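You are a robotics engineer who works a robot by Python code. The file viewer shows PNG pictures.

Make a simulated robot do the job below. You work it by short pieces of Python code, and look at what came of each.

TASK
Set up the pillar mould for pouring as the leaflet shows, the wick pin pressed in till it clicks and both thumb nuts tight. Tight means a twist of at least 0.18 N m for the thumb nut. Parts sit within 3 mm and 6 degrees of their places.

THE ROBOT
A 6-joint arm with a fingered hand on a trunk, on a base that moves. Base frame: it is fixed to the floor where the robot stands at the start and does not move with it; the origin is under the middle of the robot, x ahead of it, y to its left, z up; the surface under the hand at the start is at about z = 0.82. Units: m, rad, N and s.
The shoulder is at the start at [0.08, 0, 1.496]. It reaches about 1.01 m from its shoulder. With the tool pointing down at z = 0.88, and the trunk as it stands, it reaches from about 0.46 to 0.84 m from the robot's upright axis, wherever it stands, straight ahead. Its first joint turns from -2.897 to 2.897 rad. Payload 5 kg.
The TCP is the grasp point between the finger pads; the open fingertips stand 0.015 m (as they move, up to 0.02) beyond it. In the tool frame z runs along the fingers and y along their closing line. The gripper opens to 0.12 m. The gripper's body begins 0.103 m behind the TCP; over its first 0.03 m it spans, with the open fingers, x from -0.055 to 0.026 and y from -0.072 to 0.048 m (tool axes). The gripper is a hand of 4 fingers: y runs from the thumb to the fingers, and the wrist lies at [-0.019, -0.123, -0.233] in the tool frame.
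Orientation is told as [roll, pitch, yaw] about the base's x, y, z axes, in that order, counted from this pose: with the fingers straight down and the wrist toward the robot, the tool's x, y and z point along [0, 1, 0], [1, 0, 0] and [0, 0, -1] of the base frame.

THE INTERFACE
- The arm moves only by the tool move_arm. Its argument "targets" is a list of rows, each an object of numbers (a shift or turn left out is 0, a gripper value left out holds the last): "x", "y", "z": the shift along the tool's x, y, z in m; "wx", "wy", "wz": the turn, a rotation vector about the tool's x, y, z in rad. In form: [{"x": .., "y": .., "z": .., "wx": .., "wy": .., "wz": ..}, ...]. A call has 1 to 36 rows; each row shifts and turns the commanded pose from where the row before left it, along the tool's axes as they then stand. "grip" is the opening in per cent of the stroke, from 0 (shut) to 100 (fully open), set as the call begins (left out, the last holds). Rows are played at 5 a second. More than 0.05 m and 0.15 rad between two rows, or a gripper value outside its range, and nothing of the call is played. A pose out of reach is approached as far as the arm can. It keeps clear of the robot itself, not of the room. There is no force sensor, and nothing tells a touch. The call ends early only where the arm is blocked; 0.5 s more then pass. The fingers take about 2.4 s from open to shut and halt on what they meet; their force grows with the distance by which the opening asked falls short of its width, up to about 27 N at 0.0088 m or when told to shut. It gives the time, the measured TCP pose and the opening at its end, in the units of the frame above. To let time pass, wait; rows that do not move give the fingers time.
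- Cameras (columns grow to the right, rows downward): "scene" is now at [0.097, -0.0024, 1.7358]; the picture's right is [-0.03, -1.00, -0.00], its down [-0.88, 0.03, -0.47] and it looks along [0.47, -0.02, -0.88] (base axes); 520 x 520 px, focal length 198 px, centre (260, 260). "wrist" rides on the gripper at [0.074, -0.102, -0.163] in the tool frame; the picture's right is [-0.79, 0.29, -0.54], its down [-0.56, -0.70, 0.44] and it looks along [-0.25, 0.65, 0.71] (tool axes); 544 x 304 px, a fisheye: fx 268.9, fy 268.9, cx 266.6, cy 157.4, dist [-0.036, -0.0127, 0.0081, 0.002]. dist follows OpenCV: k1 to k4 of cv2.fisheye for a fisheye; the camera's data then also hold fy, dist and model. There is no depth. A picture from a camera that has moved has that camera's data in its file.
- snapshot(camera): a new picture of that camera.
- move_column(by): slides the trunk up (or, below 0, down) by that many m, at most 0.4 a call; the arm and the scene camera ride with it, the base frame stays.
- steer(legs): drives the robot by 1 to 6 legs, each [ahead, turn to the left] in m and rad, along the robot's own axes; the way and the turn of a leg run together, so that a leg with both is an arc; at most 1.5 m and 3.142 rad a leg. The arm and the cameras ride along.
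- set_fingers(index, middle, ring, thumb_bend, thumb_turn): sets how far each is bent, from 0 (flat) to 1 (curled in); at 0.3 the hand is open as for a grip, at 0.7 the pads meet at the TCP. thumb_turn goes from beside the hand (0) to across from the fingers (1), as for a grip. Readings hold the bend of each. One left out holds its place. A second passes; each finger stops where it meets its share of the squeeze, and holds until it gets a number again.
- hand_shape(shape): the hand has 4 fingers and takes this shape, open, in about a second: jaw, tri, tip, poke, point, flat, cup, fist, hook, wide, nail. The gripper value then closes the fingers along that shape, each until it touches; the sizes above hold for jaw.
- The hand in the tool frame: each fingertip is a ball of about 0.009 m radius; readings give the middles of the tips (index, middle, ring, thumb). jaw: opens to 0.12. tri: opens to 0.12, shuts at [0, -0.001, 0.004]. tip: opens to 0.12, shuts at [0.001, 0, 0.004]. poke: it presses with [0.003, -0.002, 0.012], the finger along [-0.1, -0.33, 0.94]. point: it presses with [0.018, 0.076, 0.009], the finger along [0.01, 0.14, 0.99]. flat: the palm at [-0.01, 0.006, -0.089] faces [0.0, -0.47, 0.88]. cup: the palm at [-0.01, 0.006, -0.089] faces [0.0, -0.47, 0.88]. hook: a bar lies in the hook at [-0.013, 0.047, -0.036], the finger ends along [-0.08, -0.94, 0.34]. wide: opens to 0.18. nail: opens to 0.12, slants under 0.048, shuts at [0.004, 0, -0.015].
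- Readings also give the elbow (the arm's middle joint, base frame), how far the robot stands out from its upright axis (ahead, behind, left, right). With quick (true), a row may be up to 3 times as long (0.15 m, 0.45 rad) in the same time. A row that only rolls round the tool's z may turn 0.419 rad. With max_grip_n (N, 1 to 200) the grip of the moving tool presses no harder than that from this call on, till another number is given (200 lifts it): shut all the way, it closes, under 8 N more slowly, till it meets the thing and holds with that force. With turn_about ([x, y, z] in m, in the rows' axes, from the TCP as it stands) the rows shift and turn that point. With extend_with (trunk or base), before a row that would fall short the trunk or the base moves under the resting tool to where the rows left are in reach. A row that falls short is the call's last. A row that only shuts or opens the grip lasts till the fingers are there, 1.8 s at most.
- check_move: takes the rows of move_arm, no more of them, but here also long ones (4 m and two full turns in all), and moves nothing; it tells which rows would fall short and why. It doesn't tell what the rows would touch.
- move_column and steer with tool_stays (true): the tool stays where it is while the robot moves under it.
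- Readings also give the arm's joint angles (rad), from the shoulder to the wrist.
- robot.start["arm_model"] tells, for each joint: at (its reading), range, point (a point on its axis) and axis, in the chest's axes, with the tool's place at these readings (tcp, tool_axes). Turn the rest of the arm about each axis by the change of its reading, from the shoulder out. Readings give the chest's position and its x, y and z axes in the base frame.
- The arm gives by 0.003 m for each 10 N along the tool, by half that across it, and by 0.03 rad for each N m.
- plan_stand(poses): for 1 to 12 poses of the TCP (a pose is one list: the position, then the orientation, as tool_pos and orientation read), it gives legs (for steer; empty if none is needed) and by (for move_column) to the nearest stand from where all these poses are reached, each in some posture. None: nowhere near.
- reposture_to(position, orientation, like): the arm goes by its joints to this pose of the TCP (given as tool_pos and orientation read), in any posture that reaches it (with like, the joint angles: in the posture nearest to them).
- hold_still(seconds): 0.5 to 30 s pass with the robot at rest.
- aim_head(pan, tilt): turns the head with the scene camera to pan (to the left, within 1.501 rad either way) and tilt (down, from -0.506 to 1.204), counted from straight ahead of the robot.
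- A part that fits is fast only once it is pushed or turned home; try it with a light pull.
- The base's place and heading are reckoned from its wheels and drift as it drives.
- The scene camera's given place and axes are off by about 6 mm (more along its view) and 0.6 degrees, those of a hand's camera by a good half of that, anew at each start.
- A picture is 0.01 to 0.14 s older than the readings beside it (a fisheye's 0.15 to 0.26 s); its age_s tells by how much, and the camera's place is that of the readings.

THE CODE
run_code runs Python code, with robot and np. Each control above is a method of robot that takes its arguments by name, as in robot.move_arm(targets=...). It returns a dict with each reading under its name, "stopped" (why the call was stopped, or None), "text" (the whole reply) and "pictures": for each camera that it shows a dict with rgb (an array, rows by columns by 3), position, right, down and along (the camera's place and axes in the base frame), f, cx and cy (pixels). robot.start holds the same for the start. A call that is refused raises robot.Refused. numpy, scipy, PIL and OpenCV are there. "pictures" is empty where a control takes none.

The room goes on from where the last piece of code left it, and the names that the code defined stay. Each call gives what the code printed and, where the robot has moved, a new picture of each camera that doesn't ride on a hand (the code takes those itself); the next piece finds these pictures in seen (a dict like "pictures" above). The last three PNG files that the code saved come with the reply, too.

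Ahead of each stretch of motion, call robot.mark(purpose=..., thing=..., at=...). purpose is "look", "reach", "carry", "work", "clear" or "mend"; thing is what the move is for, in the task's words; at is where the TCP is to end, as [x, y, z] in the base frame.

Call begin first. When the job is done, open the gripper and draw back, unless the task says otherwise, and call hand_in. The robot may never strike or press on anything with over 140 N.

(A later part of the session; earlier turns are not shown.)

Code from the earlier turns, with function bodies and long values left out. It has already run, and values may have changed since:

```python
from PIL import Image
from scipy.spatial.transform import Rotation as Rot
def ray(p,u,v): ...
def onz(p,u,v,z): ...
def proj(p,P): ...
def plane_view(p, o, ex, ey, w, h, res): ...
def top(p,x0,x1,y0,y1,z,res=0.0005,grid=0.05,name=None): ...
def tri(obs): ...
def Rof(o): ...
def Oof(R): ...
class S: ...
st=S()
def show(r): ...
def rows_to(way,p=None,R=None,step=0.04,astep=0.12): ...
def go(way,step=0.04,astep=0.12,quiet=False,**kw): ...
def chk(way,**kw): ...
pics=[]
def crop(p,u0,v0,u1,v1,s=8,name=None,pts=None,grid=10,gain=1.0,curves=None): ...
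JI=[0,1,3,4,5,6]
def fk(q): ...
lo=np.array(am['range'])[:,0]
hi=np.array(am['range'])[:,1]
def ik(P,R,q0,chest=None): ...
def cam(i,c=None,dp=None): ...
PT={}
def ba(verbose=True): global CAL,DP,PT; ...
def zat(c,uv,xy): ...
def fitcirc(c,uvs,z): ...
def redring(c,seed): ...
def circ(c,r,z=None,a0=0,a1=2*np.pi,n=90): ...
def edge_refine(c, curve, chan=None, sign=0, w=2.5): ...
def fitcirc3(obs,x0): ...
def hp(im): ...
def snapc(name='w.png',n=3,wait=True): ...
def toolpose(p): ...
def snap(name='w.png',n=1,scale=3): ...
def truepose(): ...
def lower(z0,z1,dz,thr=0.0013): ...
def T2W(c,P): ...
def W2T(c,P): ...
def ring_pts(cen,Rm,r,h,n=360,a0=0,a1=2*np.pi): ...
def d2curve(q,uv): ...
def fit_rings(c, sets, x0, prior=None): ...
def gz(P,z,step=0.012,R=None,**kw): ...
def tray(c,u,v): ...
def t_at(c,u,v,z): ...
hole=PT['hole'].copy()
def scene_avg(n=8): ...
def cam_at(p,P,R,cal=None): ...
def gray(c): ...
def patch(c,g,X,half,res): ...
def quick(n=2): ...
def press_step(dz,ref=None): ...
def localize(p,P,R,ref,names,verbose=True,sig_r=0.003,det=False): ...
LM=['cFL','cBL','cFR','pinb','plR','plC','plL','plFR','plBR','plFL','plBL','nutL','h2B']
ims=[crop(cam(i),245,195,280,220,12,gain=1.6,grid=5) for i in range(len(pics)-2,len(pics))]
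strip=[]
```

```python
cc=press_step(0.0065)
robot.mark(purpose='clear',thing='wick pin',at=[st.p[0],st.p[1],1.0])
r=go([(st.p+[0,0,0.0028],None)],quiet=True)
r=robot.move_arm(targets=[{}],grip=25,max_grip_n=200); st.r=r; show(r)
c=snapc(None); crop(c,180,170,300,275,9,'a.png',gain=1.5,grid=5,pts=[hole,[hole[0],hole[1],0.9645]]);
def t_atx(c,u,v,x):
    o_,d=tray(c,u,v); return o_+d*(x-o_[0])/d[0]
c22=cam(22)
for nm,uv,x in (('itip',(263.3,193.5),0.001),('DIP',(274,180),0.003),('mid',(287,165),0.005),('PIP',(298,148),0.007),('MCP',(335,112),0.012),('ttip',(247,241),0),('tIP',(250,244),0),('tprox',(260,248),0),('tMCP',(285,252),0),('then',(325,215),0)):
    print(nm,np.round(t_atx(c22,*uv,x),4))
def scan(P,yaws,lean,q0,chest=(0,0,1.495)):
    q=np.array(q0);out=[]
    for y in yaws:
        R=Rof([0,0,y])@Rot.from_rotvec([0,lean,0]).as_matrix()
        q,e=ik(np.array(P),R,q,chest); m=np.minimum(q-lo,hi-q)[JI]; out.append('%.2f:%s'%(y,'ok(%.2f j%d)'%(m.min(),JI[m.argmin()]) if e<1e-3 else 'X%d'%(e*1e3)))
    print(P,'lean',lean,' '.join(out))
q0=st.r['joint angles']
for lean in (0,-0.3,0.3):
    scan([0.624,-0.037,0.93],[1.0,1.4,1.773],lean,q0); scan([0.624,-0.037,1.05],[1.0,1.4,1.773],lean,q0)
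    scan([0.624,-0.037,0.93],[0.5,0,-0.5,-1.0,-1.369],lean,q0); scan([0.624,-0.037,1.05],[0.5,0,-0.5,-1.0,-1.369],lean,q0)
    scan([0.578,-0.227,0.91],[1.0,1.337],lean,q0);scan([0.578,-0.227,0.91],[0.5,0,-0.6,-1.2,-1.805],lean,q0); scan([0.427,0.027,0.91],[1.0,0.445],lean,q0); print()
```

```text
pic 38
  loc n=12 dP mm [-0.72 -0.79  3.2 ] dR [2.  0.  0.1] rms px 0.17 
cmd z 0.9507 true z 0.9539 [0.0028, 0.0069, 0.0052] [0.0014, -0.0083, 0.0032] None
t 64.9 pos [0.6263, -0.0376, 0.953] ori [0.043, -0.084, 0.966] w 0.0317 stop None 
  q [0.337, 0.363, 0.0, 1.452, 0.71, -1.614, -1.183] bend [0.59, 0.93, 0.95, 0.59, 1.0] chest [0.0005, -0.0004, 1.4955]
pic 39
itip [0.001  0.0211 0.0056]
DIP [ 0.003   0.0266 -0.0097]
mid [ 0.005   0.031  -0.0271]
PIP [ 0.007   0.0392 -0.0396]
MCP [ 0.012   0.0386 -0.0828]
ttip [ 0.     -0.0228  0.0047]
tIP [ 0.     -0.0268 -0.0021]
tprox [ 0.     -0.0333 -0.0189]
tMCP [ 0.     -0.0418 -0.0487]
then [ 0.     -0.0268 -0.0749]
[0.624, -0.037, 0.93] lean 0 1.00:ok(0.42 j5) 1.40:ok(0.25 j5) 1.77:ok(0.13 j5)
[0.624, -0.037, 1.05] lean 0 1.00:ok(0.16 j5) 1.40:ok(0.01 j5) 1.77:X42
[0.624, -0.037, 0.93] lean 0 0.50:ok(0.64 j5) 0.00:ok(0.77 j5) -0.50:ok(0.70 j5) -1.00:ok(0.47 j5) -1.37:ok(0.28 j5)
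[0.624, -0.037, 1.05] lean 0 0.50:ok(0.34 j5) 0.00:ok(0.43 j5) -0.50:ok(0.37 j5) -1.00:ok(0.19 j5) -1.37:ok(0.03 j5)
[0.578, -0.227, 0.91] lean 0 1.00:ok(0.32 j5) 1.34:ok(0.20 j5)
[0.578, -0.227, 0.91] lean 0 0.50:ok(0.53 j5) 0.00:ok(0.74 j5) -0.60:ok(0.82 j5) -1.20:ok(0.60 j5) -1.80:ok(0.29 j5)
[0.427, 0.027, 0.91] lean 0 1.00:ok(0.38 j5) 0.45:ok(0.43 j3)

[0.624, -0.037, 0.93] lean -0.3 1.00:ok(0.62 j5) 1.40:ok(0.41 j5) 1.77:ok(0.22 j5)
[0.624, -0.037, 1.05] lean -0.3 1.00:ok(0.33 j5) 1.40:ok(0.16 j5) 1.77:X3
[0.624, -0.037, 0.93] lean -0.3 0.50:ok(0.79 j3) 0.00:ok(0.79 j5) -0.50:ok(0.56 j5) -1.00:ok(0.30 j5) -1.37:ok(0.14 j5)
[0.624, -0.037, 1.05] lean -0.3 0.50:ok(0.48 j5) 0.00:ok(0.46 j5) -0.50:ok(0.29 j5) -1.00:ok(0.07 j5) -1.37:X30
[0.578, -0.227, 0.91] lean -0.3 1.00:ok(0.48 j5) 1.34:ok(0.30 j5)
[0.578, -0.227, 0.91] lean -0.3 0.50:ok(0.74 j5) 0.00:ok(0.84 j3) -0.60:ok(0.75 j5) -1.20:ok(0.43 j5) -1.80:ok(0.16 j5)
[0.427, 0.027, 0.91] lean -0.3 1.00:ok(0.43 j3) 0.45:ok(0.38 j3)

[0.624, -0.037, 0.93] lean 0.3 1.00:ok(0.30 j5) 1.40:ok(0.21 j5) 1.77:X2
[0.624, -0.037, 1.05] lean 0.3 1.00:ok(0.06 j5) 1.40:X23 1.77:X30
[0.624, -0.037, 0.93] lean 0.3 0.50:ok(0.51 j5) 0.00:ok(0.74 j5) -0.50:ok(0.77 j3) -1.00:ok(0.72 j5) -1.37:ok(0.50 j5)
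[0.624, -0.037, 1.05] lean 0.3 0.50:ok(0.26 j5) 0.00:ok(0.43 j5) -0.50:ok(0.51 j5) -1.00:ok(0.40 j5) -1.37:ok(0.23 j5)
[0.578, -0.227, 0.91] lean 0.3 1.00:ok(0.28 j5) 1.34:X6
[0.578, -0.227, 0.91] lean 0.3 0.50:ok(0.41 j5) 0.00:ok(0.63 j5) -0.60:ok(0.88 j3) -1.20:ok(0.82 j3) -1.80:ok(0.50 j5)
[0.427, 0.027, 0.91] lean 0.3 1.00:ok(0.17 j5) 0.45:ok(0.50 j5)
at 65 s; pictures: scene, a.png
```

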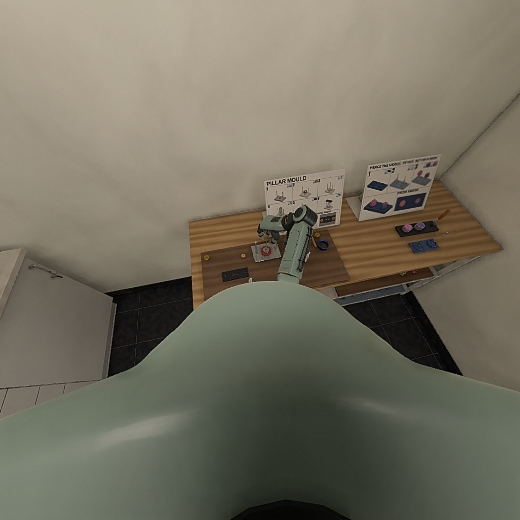

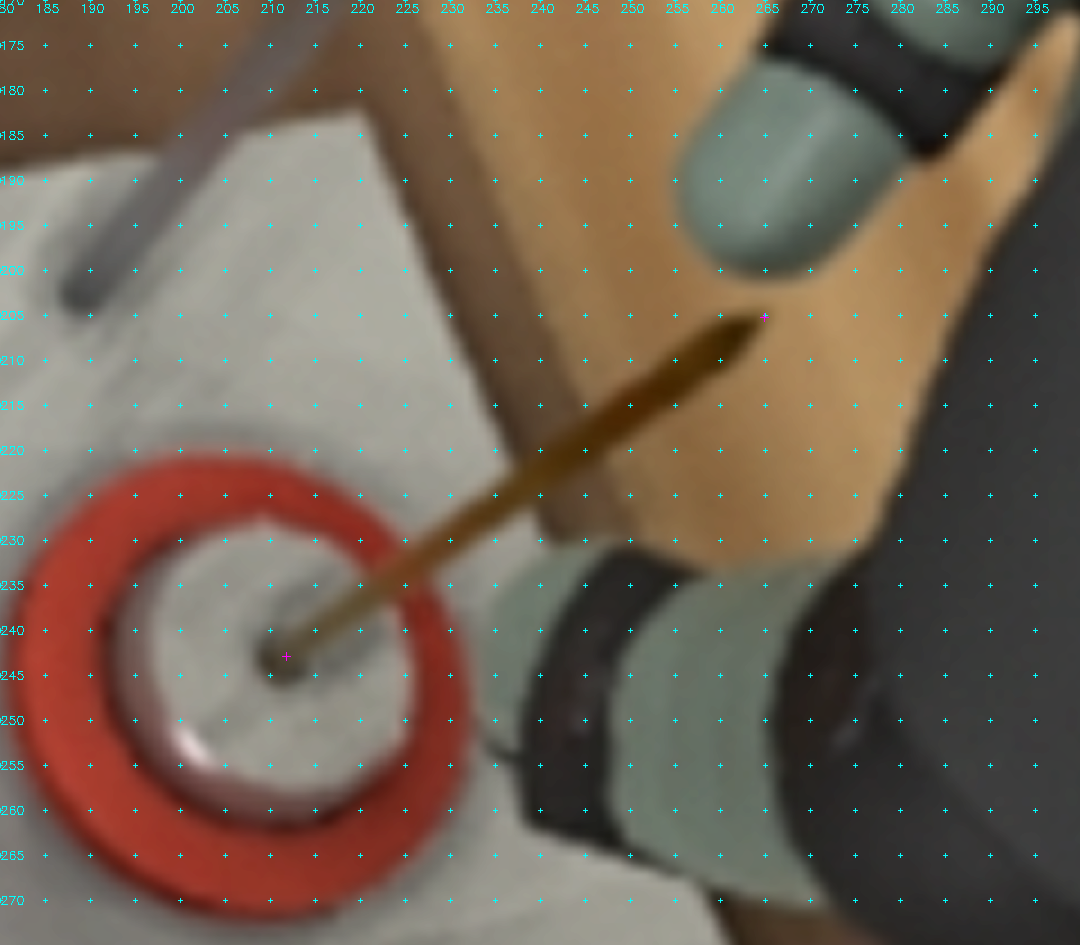

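```python
def RL(y,l): return Rof([0,0,y])@Rot.from_rotvec([0,l,0]).as_matrix()
BALL=np.array([0.001,-0.0005,0.004])
h2=(PT['h2B']+PT['h2F'])/2; sd_=PT['h2B']-PT['h2F']; y2=np.arctan2(sd_[1],sd_[0]); print(h2,y2)
R2=RL(y2,-0.35); b2=Rof([0,0,y2])[:,0]
Pg=np.r_[h2[:2],0.905]+0.006*b2-R2@BALL; print(Pg)
way=[(st.p+[0,0,0.038],None,0.02),([0.53,0.0,0.99],RL(0.7,-0.17)),(Pg+[0,0,0.035],R2)]
chk(way+[(Pg,R2)])
robot.mark(purpose='reach',thing='half shell',at=list(Pg))
r=go(way,grip=52)
c=snapc('w.png'); print(st.r['fingertips'],st.r['width'])
c=cam_at(pics[-1],st.p,st.R)
crop(c,170,130,320,290,7,'a.png',gain=1.3,pts=[PT['h2B'],PT['h2F']]+[T2W(c,t) for t in c['tips']],curves=[circ(h2,0.0225)]);
```

```text
[0.42740774 0.02742857 0.91631569] 0.43202093731325186
[0.42516859 0.03347916 0.90910039]
would fall short: row 8, 9 (row 8: the arm would meet the robot's body; short by 0.036 m and 0.105 rad; the last pose is in reach with the trunk moved by -0.15 m; with extend_with the robot looks for a place from which the rows are in reach)
fingertips at the last pose, as now bent (base frame): [[0.447, 0.043, 0.904], [0.418, 0.04, 0.965], [0.422, 0.022, 0.981], [0.402, 0.022, 0.906]]
t 67.6 pos [0.4568, 0.0246, 0.9562] ori [-0.3, 0.004, 0.512] w 0.0612 stop None 
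  q [-0.03, -0.298, 0.0, 2.251, 0.075, -1.258, -0.581] bend [0.49, 0.93, 0.95, 0.5, 1.0] chest [0.0004, 0.0, 1.4955]
  err mm [31.6 -8.9 12.1] ang [0.043 0.026 0.08 ]
pic 40
[[0.0003, 0.0396, 0.0046], [-0.0108, -0.0044, -0.0567], [-0.0329, -0.0087, -0.065], [-0.0003, -0.0409, 0.0031]] 0.0612
at 68 s; pictures: scene, w.png, a.png
```

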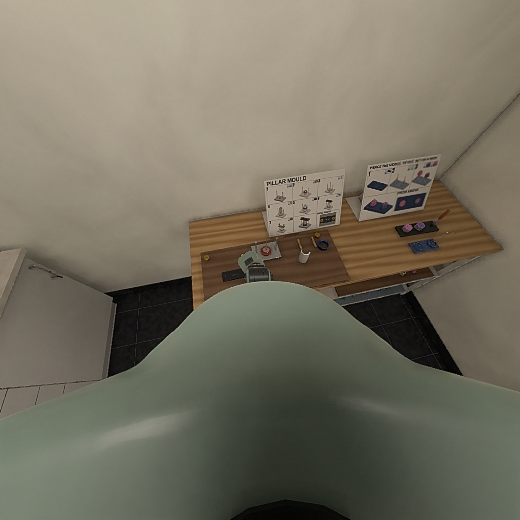

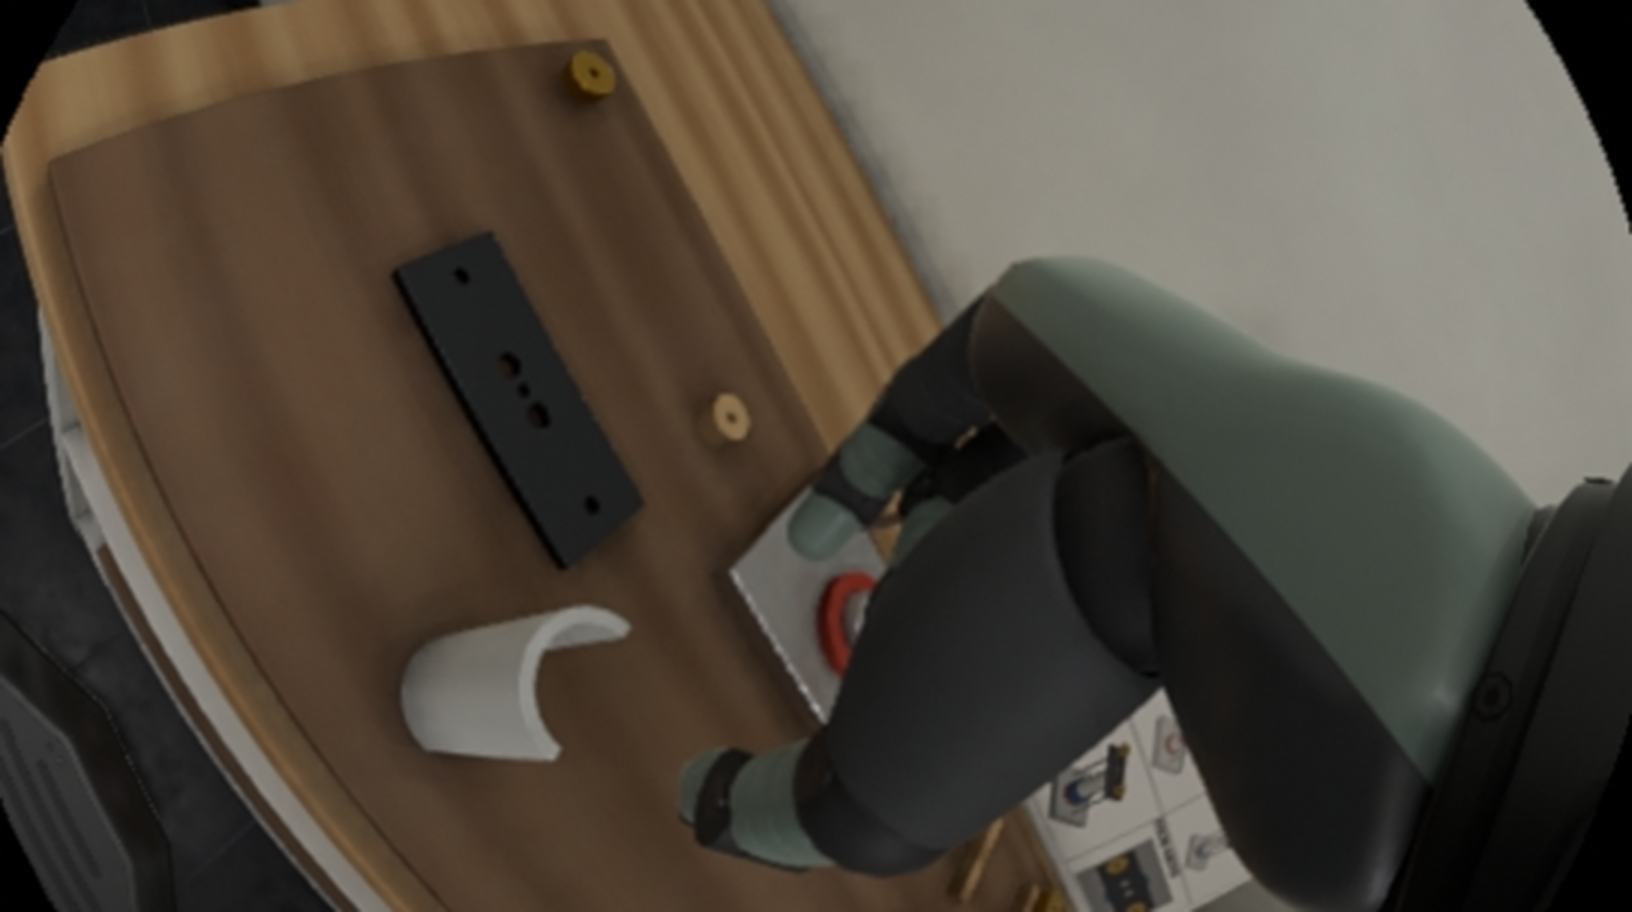

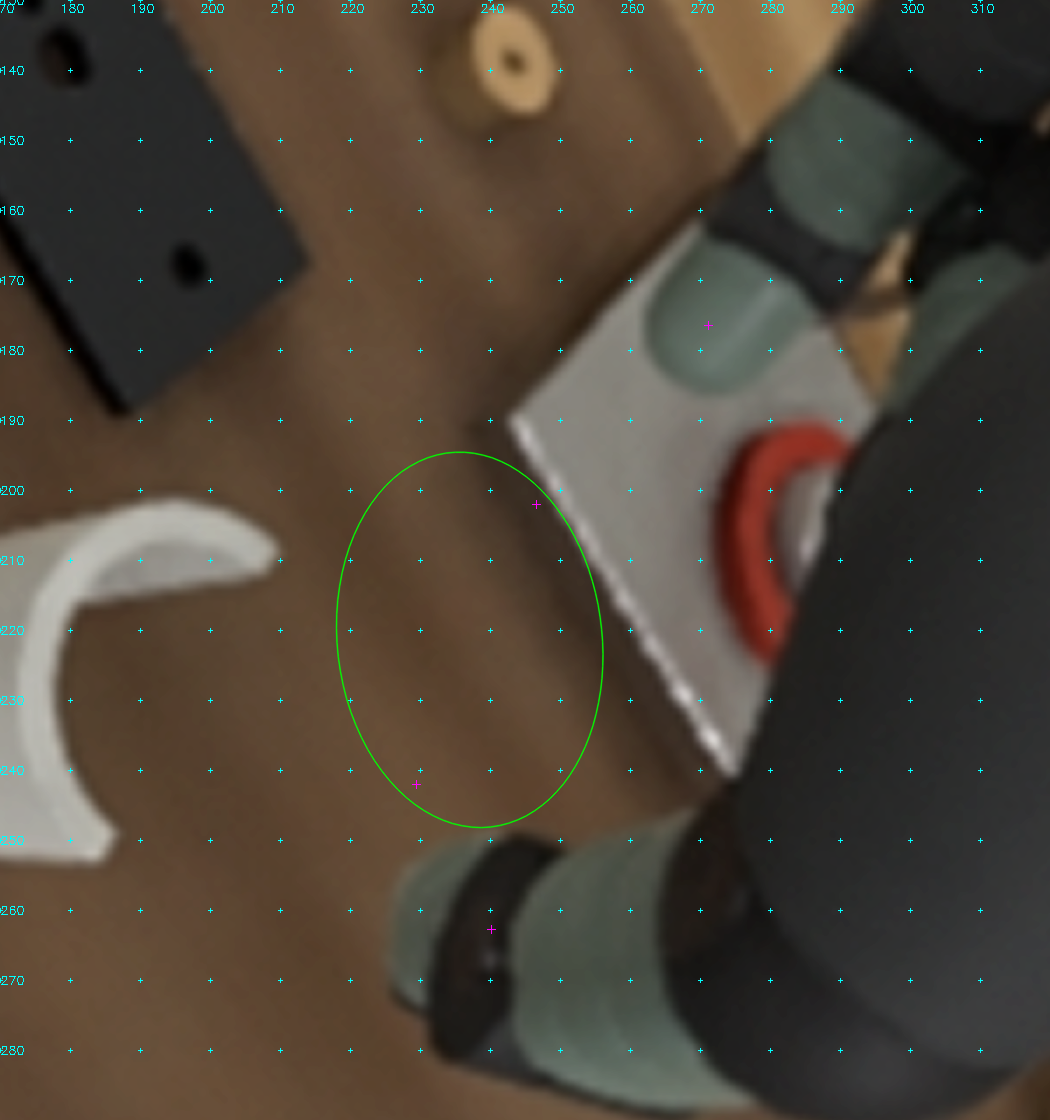

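```python
print(r['text'])
print(robot.check_move(targets=[{}])['text'])
Pm,Rm_=np.array(st.r['tool_pos']),Rof(st.r['orientation'])
c=localize(pics[-1],Pm,Rm_,cam(22),LM+['h2F'],det=True)
q0=st.r['joint angles']
for ch in ([0,0,1.495],[0,0,1.555],[0,0,1.42],[0,0,1.345],[-0.04,0,1.495],[-0.06,0,1.495]):
    for dz in (0.035,0):
        q,e=ik(Pg+[0,0,dz],R2,q0,ch); print(ch,dz,np.round(q,2),round(e,4),'elbow',np.round(fk(q)[2][3],3))
for l in (-0.25,-0.15,0):
    q,e=ik(Pg,RL(y2,l),q0,[0,0,1.555]); print(l,np.round(q,2),round(e,4),'elbow',np.round(fk(q)[2][3],3))
print('now',np.round(fk(q0)[2][3],3))
print(robot.plan_stand(poses=[list(Pg)+list(Oof(R2)),[0.63,-0.036,0.93]+list(Oof(RL(-1.369,-0.35)))])['text'])
```

```text
t: 67.6
tool_pos: [0.4568, 0.0246, 0.9562]
orientation: [-0.3, 0.004, 0.512]
width: 0.0612
shape: tip
bend: [0.49, 0.93, 0.95, 0.5, 1.0]
fingertips: [[0.0003, 0.0396, 0.0046], [-0.0108, -0.0044, -0.0567], [-0.0329, -0.0087, -0.065], [-0.0003, -0.0409, 0.0031]]
joint angles: [-0.03, -0.298, 0.0, 2.251, 0.075, -1.258, -0.581]
elbow: [-0.0016, -0.0023, 1.0949]
out of reach, approached as far as the arm can: row 8 (row 8: the arm would meet the robot's body; short by 0.035 m and 0.087 rad)
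joints allow a turn about the tool's z of: [0.0, -1.047]
trunk travel left (down, up): [-0.775, 0.065]
robot x, y, heading: [0.0027, -0.0026, -0.002]
stands out: [0.511, 0.296, 0.338, 0.338]
chest position: [0.0004, 0.0, 1.4955]
chest axes: [[1.0, 0.0, 0.0001], [0.0, 1.0, -0.0002], [-0.0001, 0.0002, 1.0]]
head pan, tilt: [-0.033, 1.084]
every row is in reach
fingertips at the last pose, as now bent (base frame): [[0.492, 0.042, 0.951], [0.45, 0.027, 1.013], [0.455, 0.009, 1.028], [0.421, 0.003, 0.954]]
  loc n=5 dP mm [ 0.43 -1.97  1.31] dR [-0.7  1.  -1.2] rms px 0.33 ['plR', 'plC', 'plL', 'plBL', 'nutL']
[0, 0, 1.495] 0.035 [-0.18 -0.4   0.    2.28 -0.13 -1.16 -0.36] 0.0 elbow [-0.043 -0.022 -0.389]
[0, 0, 1.495] 0 [-0.18 -0.42  0.    2.18 -0.13 -1.05 -0.35] 0.0 elbow [-0.048 -0.023 -0.388]
[0, 0, 1.555] 0.035 [-0.18 -0.42  0.    2.11 -0.14 -0.98 -0.34] 0.0 elbow [-0.049 -0.023 -0.387]
[0, 0, 1.555] 0 [-0.18 -0.42  0.    2.01 -0.15 -0.88 -0.32] 0.0 elbow [-0.047 -0.023 -0.388]
[0, 0, 1.42] 0.035 [-0.18 -0.34  0.    2.46 -0.12 -1.41 -0.39] 0.0 elbow [-0.016 -0.017 -0.397]
[0, 0, 1.42] 0 [-0.18 -0.38  0.    2.38 -0.12 -1.29 -0.38] 0.0 elbow [-0.032 -0.02  -0.393]
[0, 0, 1.345] 0.035 [-0.19 -0.17  0.    2.57 -0.13 -1.7  -0.42] 0.0179 elbow [ 0.051 -0.005 -0.408]
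[0, 0, 1.345] 0 [-0.18 -0.27  0.    2.55 -0.12 -1.57 -0.41] 0.0 elbow [ 0.009 -0.013 -0.402]
[-0.04, 0, 1.495] 0.035 [-0.15 -0.3   0.    2.2  -0.1  -1.19 -0.4 ] 0.0 elbow [-0.002 -0.012 -0.4  ]
[-0.04, 0, 1.495] 0 [-0.15 -0.31  0.    2.11 -0.11 -1.08 -0.38] 0.0 elbow [-0.008 -0.013 -0.399]
[-0.06, 0, 1.495] 0.035 [-0.14 -0.25  0.    2.16 -0.1  -1.2  -0.41] 0.0 elbow [ 0.018 -0.009 -0.404]
[-0.06, 0, 1.495] 0 [-0.14 -0.26  0.    2.07 -0.1  -1.09 -0.4 ] 0.0 elbow [ 0.012 -0.01  -0.403]
-0.25 [-0.08 -0.4   0.    2.01  0.03 -0.92 -0.45] 0.0 elbow [-0.043 -0.01  -0.39 ]
-0.15 [ 0.02 -0.38  0.    2.    0.19 -0.99 -0.55] 0.0 elbow [-0.034  0.002 -0.393]
0 [ 0.15 -0.33  0.    1.97  0.38 -1.1  -0.66] 0.0 elbow [-0.016  0.014 -0.397]
now [-0.003 -0.002 -0.4  ]
legs: [[0.0, -1.571], [-0.15, 0.0], [0.0, 1.571]]
by: -0.1
at 68 s; pictures: scene
```

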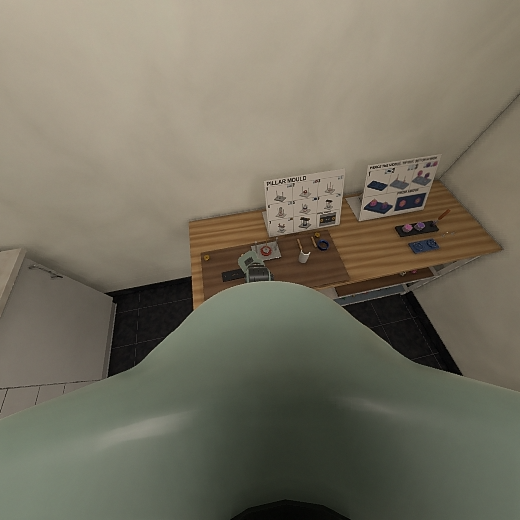

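```python
def reach(P,y,l,ch,q0=[0.3,0.36,0,1.45,0.3,-1.4,-0.3]):
    q=np.array(q0); 
    for s in np.linspace(0,1,5): q,e=ik(np.array(P),RL(y*s,l*s),q,ch)
    m=np.minimum(q-lo,hi-q)[JI]; el=fk(q)[2][3]
    return ('ok%.2f/j%d'%(m.min(),JI[m.argmin()]) if e<1e-3 else 'X%d'%(e*1e3))+(' ELB' if el[0]<0.003 and abs(el[1])<0.15 else '')
tasks=[('h2',Pg,y2,-0.35),('h2up',Pg+[0,0,0.05],y2,-0.35),('back',[0.66,-0.03,0.95],-1.369,-0.35),('backup',[0.63,-0.036,0.99],-1.369,-0.35),('h1',[0.578,-0.227,0.91],-1.805,0.35),('front',[0.62,-0.037,0.93],-1.369,0.35),('frontup',[0.62,-0.037,0.99],-1.369,0.35),
('collar',[0.655,-0.345,0.85],-0.3,0),('plate',[0.5,0.121,0.83],0.202,0),('nutL',[0.597,0.272,0.845],0.5,0),('nutR',[0.722,-0.324,0.845],-0.5,0)]
for ch in ([-0.06,0,1.495],[-0.06,0,1.42],[-0.06,0,1.35],[0,0,1.495]):
    print(ch,'; '.join('%s %s'%(n,reach(P,y,l,ch)) for n,P,y,l in tasks))
    for P in ([0.614,0.014,0.96],[0.635,-0.088,0.96]):
        print('    ',' '.join('%.1f:%s'%(y,reach(P,y,0,ch)) for y in (-2.4,-2,-1.6,-1.2,1.2,1.6,2,2.4)))
```

```text
[-0.06, 0, 1.495] h2 ok0.49/j3; h2up ok0.36/j3; back X2; backup ok0.14/j5; h1 ok0.57/j5; front ok0.60/j5; frontup ok0.46/j5; collar X12; plate ok0.93/j3; nutL ok1.11/j5; nutR X19
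     -2.4:ok0.06/j5 -2.0:ok0.03/j5 -1.6:ok0.14/j5 -1.2:ok0.31/j5 1.2:ok0.38/j5 1.6:ok0.24/j5 2.0:ok0.18/j5 2.4:X8
     -2.4:X3 -2.0:ok0.15/j5 -1.6:ok0.26/j5 -1.2:ok0.43/j5 1.2:ok0.38/j5 1.6:ok0.31/j5 2.0:X15 2.4:X33
[-0.06, 0, 1.42] h2 ok0.31/j3; h2up ok0.20/j3; back ok0.15/j5; backup X4; h1 ok0.41/j5; front ok0.43/j5; frontup ok0.30/j5; collar ok0.95/j3; plate ok0.72/j3; nutL ok0.89/j5; nutR X12
     -2.4:X24 -2.0:X38 -1.6:X3 -1.2:ok0.16/j5 1.2:ok0.23/j5 1.6:ok0.08/j5 2.0:X7 2.4:X7
     -2.4:X11 -2.0:X9 -1.6:ok0.10/j5 -1.2:ok0.27/j5 1.2:ok0.22/j5 1.6:ok0.10/j5 2.0:ok0.10/j5 2.4:X14
[-0.06, 0, 1.35] h2 ok0.16/j3; h2up ok0.07/j3; back ok0.00/j5; backup X41; h1 ok0.26/j5; front ok0.27/j5; frontup ok0.15/j5; collar ok0.82/j5; plate ok0.56/j3; nutL ok0.70/j5; nutR ok0.89/j3
     -2.4:X37 -2.0:X67 -1.6:X41 -1.2:ok0.03/j5 1.2:ok0.09/j5 1.6:X13 2.0:X40 2.4:X23
     -2.4:X30 -2.0:X48 -1.6:X6 -1.2:ok0.13/j5 1.2:ok0.09/j5 1.6:X9 2.0:X14 2.4:X1
[0, 0, 1.495] h2 ok0.38/j3 ELB; h2up ok0.25/j3 ELB; back ok0.15/j5; backup ok0.01/j5; h1 ok0.54/j5; front ok0.54/j5; frontup ok0.41/j5; collar ok0.96/j3; plate ok0.79/j3; nutL ok1.05/j5; nutR ok0.68/j3
     -2.4:X38 -2.0:X30 -1.6:ok0.04/j5 -1.2:ok0.24/j5 1.2:ok0.29/j5 1.6:ok0.13/j5 2.0:X2 2.4:X20
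     -2.4:X20 -2.0:ok0.00/j5 -1.6:ok0.17/j5 -1.2:ok0.36/j5 1.2:ok0.26/j5 1.6:ok0.12/j5 2.0:ok0.03/j5 2.4:ok0.01/j5
at 68 s; pictures: none, as the robot has not moved
```

```python
robot.mark(purpose='reach',thing='half shell',at=list(Pg))
r=robot.steer(legs=[[-0.06,0.0]]); st.r=r; show(r); print(r['robot x, y, heading'])
r=robot.move_column(by=-0.04,tool_stays=True); st.r=r; show(r)
p=snap('w.png',4)
Pm,Rm_=np.array(st.r['tool_pos']),Rof(st.r['orientation'])
c40=c
c=localize(p,Pm,Rm_,c40,LM+['h2F'],det=True,sig_r=0.006)
crop(c,120,10,330,290,4,'a.png',gain=1.3,pts=list(PT.values()),curves=[circ(h2,0.0225)]);
```

```text
t 69.2 pos [0.402, 0.0236, 0.9548] ori [-0.296, 0.006, 0.514] w 0.0612 stop None 
  q [-0.028, -0.298, 0.0, 2.251, 0.077, -1.258, -0.583] bend [0.49, 0.93, 0.95, 0.5, 1.0] chest [-0.0537, 0.0005, 1.4951]
[-0.0589, -0.0007, 0.004]
t 70.5 pos [0.3994, 0.0241, 0.9575] ori [-0.299, 0.002, 0.516] w 0.0612 stop None 
  q [-0.028, -0.264, 0.0, 2.346, 0.073, -1.388, -0.572] bend [0.49, 0.93, 0.95, 0.5, 1.0] chest [-0.059, -0.0005, 1.4573]
pic 41
  loc n=10 dP mm [-0.65 -1.23  0.29] dR [ 0.   0.6 -3.2] rms px 0.32 ['plR', 'plC', 'plL', 'plFR', 'plBR', 'plFL', 'plBL', 'nutL', 'h2B', 'h2F']
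at 70 s; pictures: scene, w.png, a.png
```

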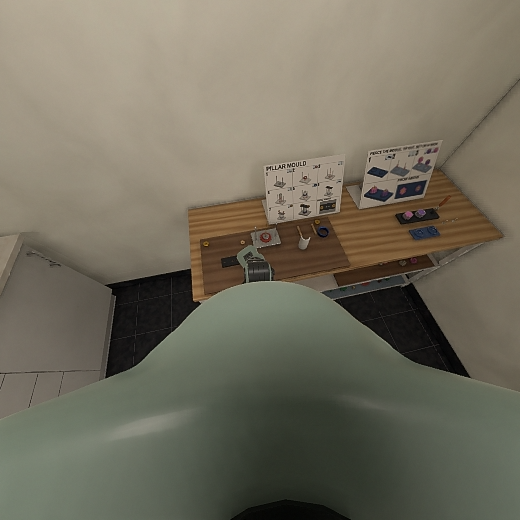

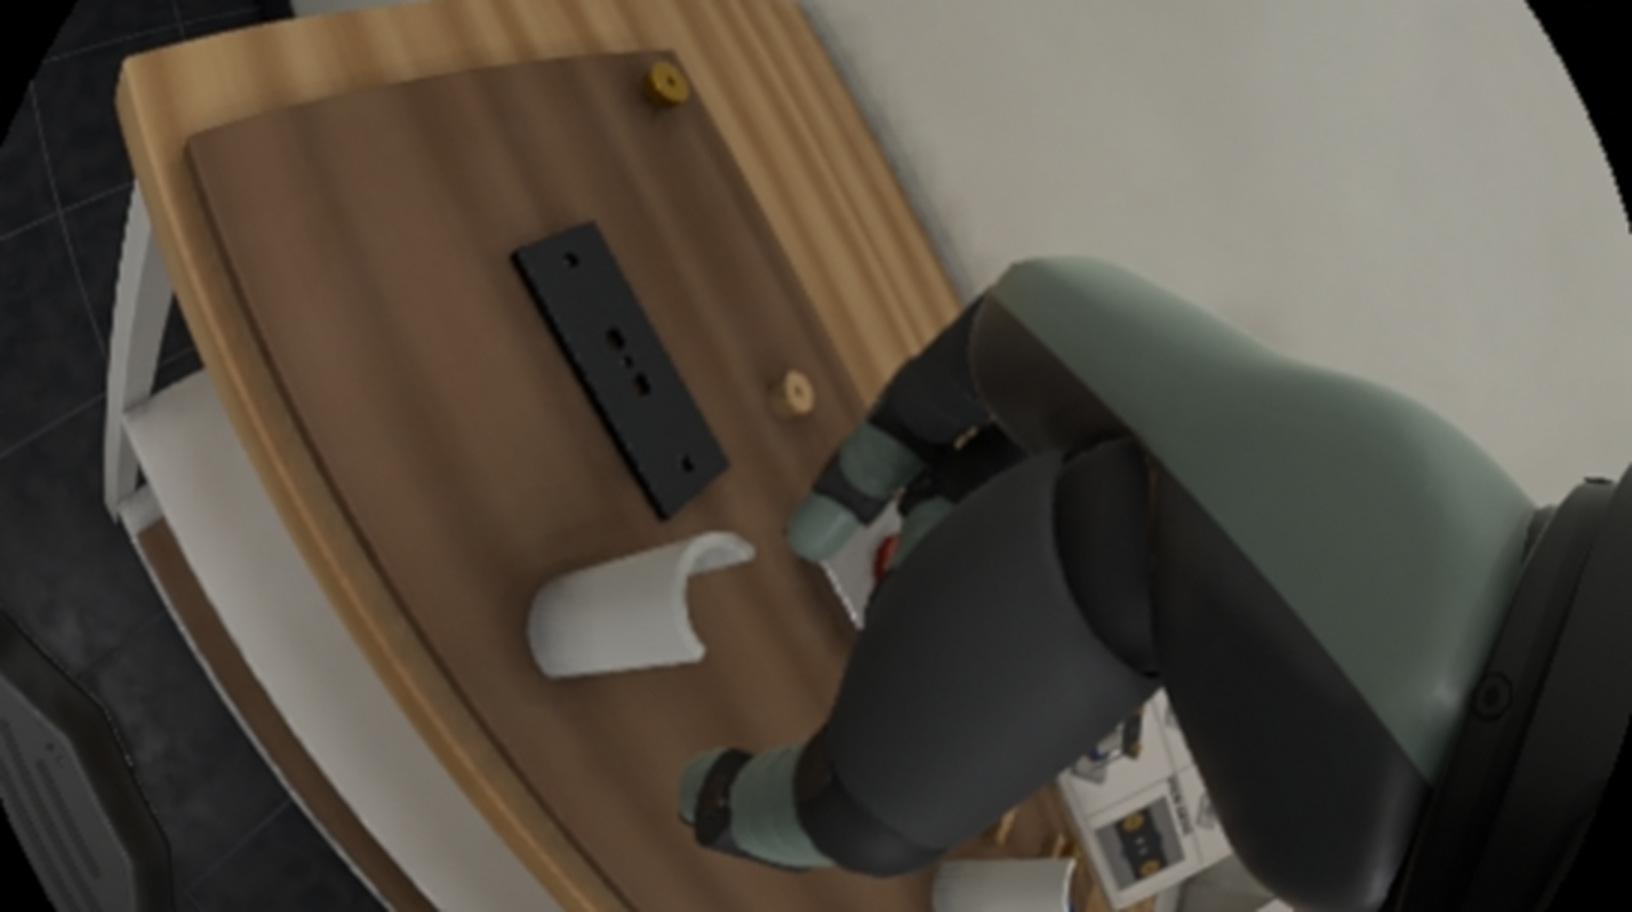

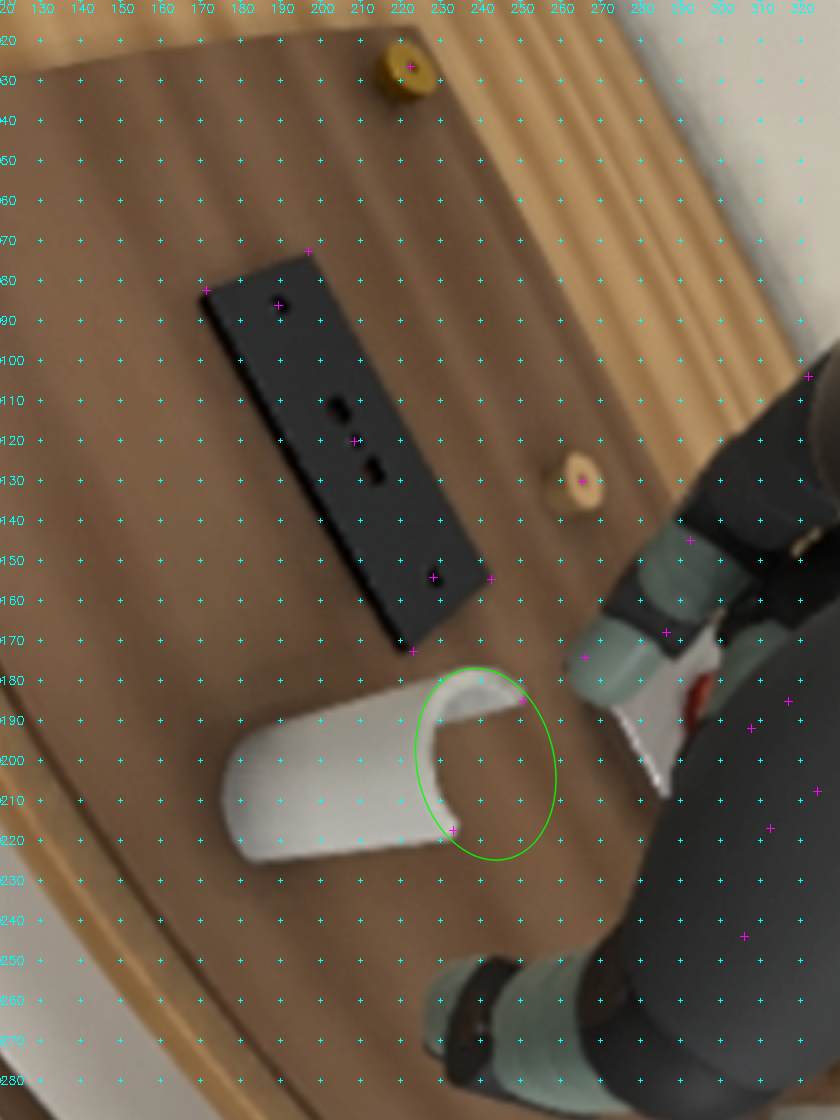

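```python
st.p,st.R=c['tool_pos'].copy(),c['tool_R'].copy()
_go=go
def go(way,step=0.04,astep=0.12,quiet=False,**kw):
    rows,p,R=rows_to(way,step=step,astep=astep)
    if len(rows)<=36 and 'extend_with' not in kw:
        t=robot.check_move(targets=rows)['text']
        if not t.startswith('every row'): raise RuntimeError(t)
    r=_go(way,step=step,astep=astep,quiet=quiet,**kw)
    if 'out of reach' in r['text']: print(r['text']); raise RuntimeError('fell short')
    return r
def look(name='w.png',ref=None,lm=None,n=3,wait=True,**kw):
    if wait: st.r=robot.hold_still(seconds=0.5)
    p=snap(name,n); p['cmd']=(st.p.copy(),st.R.copy()); p['tips']=st.r['fingertips']
    if ref is None: return cam_at(p,st.p,st.R)
    return localize(p,st.p,st.R,ref,LM if lm is None else lm,**kw)
c41=c
r=go([(Pg+[0,0,0.03],R2,0.02),(Pg,R2,0.012)])
c=look(ref=c41,det=True)
crop(c,190,140,320,290,8,'a.png',gain=1.3,pts=[PT['h2B'],PT['h2F']]+[T2W(c,t) for t in c['tips']],curves=[circ(h2,0.0225),circ(h2,0.0225,0.8325)]);
```

```text
t 71.9 pos [0.4265, 0.0335, 0.9071] ori [-0.351, 0.005, 0.434] w 0.0612 stop None 
  q [-0.145, -0.246, 0.0, 2.169, -0.099, -1.21, -0.408] bend [0.49, 0.93, 0.95, 0.5, 1.0] chest [-0.0585, -0.0004, 1.4573]
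  err mm [ 1.3  0.  -2. ] ang [-0.003  0.004  0.002]
pic 42
  loc n=8 dP mm [ 0.47 -0.57 -0.19] dR [-0.9  2.9  2.8] rms px 0.24 ['pinb', 'plR', 'plC', 'plL', 'plFR', 'plBR', 'plFL', 'plBL']
at 72 s; pictures: scene, w.png, a.png
```

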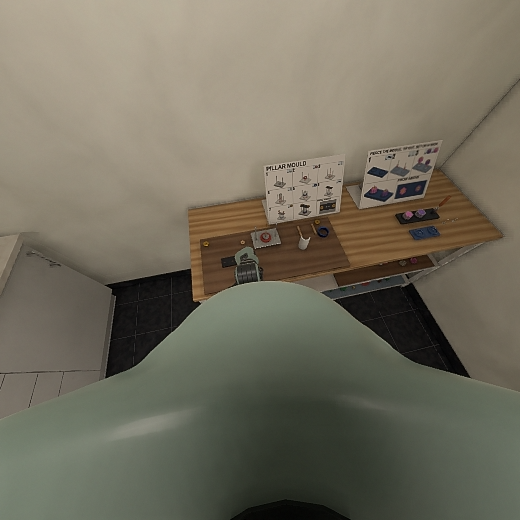

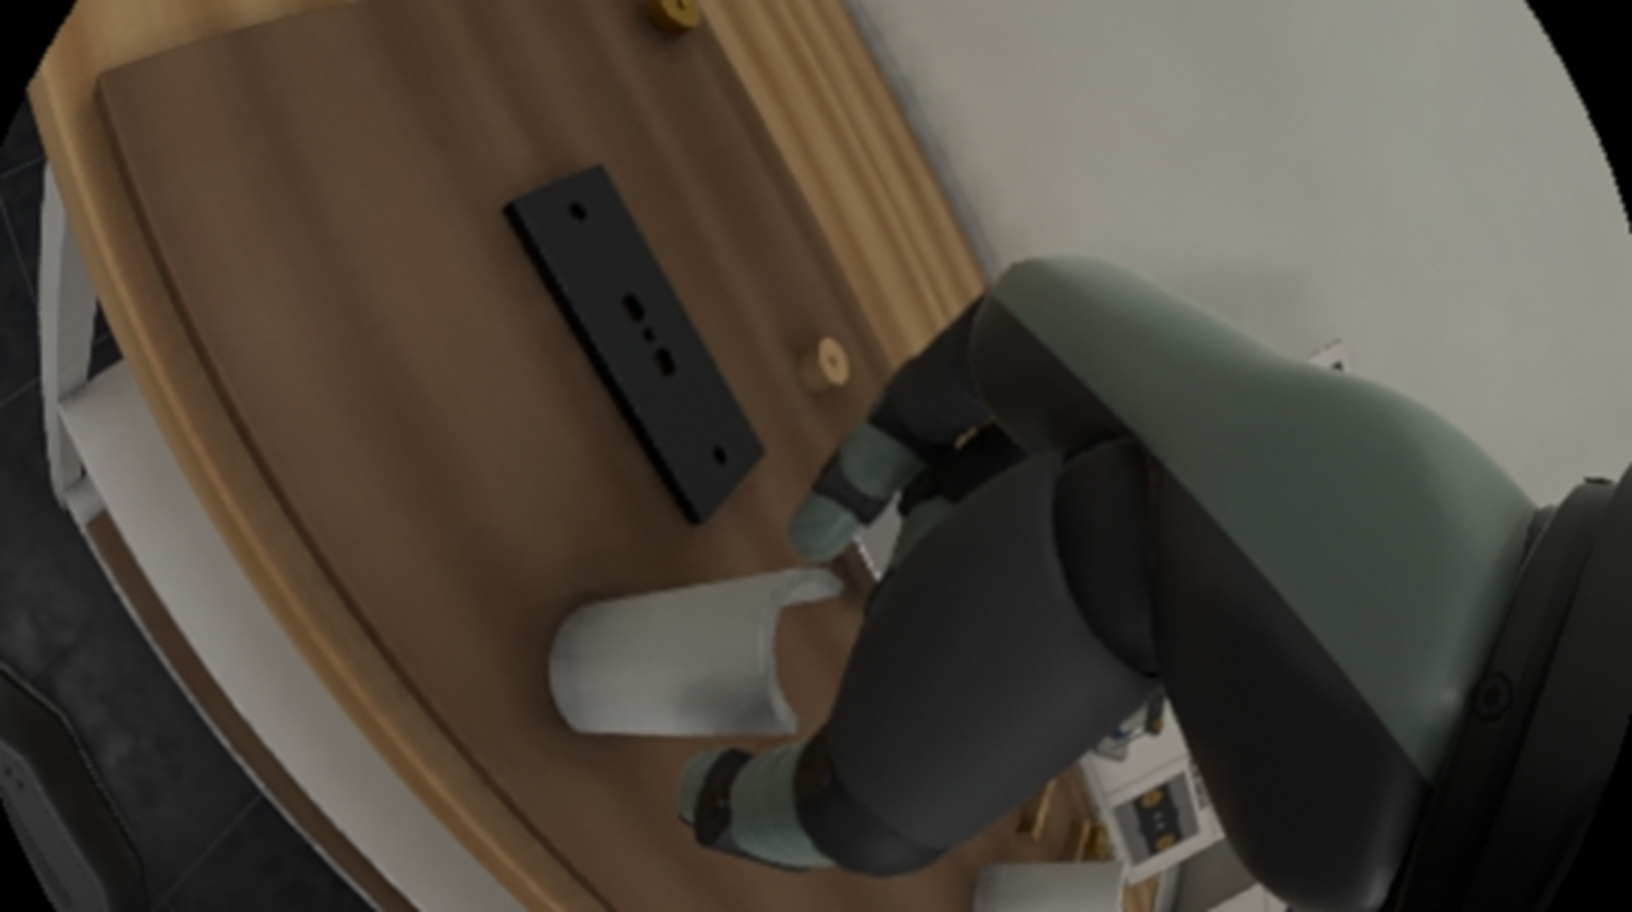

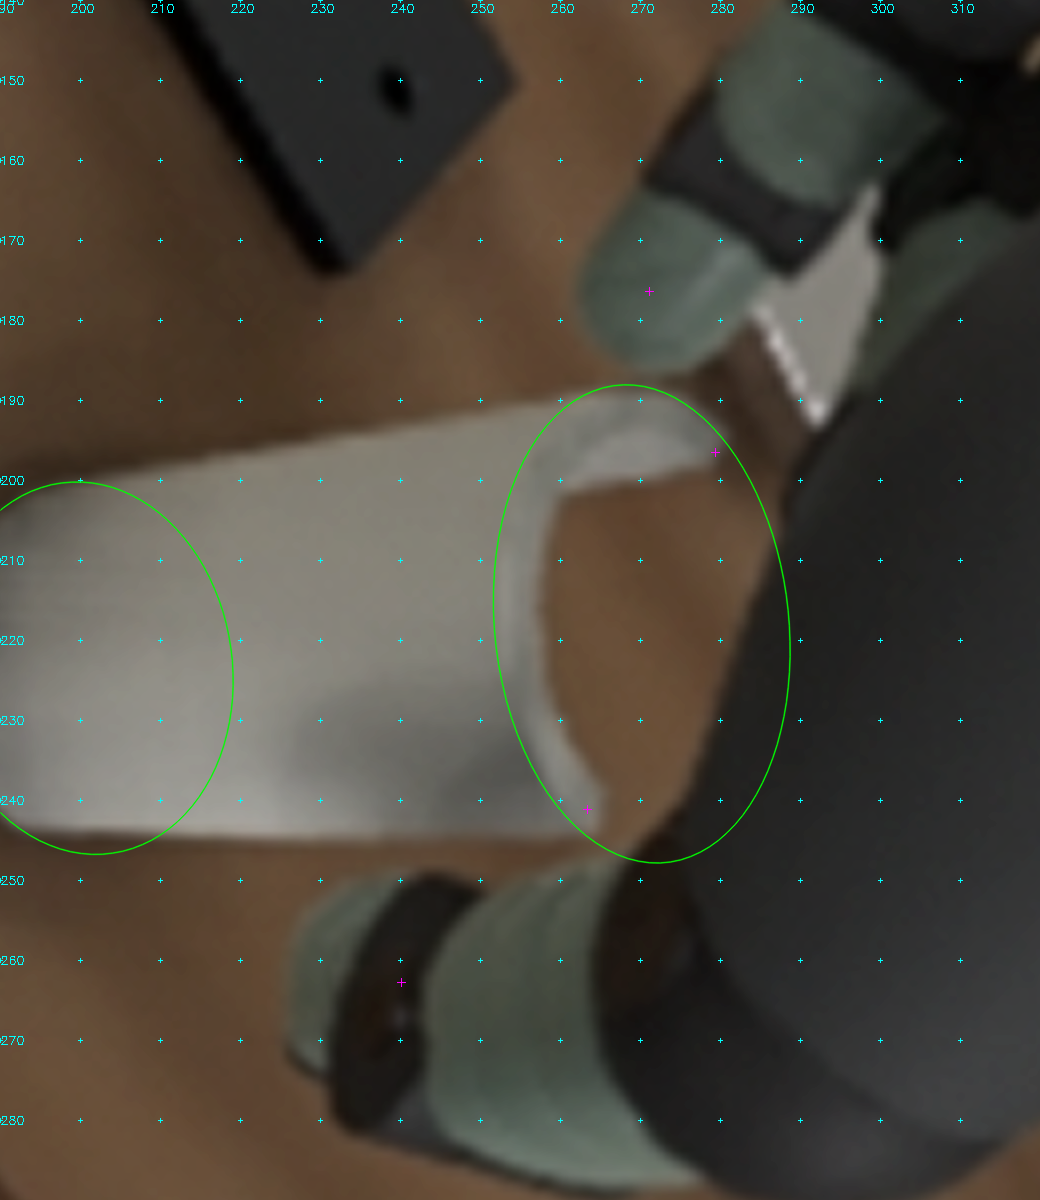

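```python
c42=c
r=robot.move_arm(targets=[{}],grip=0,max_grip_n=6); st.r=r; show(r); print(r['fingertips'])
ca=look(None)
robot.mark(purpose='carry',thing='half shell',at=[0.63,-0.036,0.93])
r=go([(st.p+[0,0,0.008],None,0.004),(st.p+[0,0,0.03],None,0.011)]);print(r['fingertips'])
c=look('w.png')
hT=W2T(c42,h2); hB=W2T(c42,[h2[0],h2[1],0.8325])
def halfcurves(c,top,Rm,H=0.0845):
    # Rm columns: x=back direction, y=seam, z=up
    cs=[ring_pts(top,Rm,r,h,40,-np.pi/2,np.pi/2) for r,h in ((0.0225,0),(0.0185,0),(0.0225,-H))]
    for s in (-1,1): cs.append(np.array([top+Rm@[0,s*0.0225,0],top+Rm@[0,s*0.0225,-H/2],top+Rm@[0,s*0.0225,-H]]))
    return cs
Rh2=np.stack([b2,np.cross([0,0,1],b2),[0,0,1]],1)
RhT=c42['tool_R'].T@Rh2
ims=[crop(k,175,160,300,275,6,gain=1.4,curves=halfcurves(k,T2W(k,hT),k['tool_R']@RhT)) for k in (ca,c)]
Image.fromarray(np.hstack(ims)).save('a.png')
```

```text
t 73.9 pos [0.4264, 0.0335, 0.9075] ori [-0.351, 0.005, 0.434] w 0.0392 stop None 
  q [-0.145, -0.248, 0.0, 2.171, -0.099, -1.21, -0.408] bend [0.57, 0.95, 0.97, 0.55, 1.0] chest [-0.0585, -0.0004, 1.4573]
[[0.0004, 0.0272, 0.005], [-0.0103, -0.0033, -0.0591], [-0.0321, -0.0081, -0.0695], [-0.0001, -0.0312, 0.0023]]
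pic 43
t 75.7 pos [0.4261, 0.0344, 0.9374] ori [-0.35, 0.002, 0.436] w 0.0397 stop None 
  q [-0.143, -0.223, 0.0, 2.241, -0.094, -1.302, -0.419] bend [0.57, 1.0, 1.0, 0.56, 1.0] chest [-0.0583, 0.0008, 1.4567]
  err mm [ 0.9  0.9 -1.7] ang [-0.001  0.002  0.004]
[[0.0004, 0.0272, 0.005], [-0.011, -0.003, -0.0689], [-0.0331, -0.0066, -0.0768], [-0.0001, -0.0312, 0.0023]]
pic 44
at 76 s; pictures: scene, w.png, a.png
```

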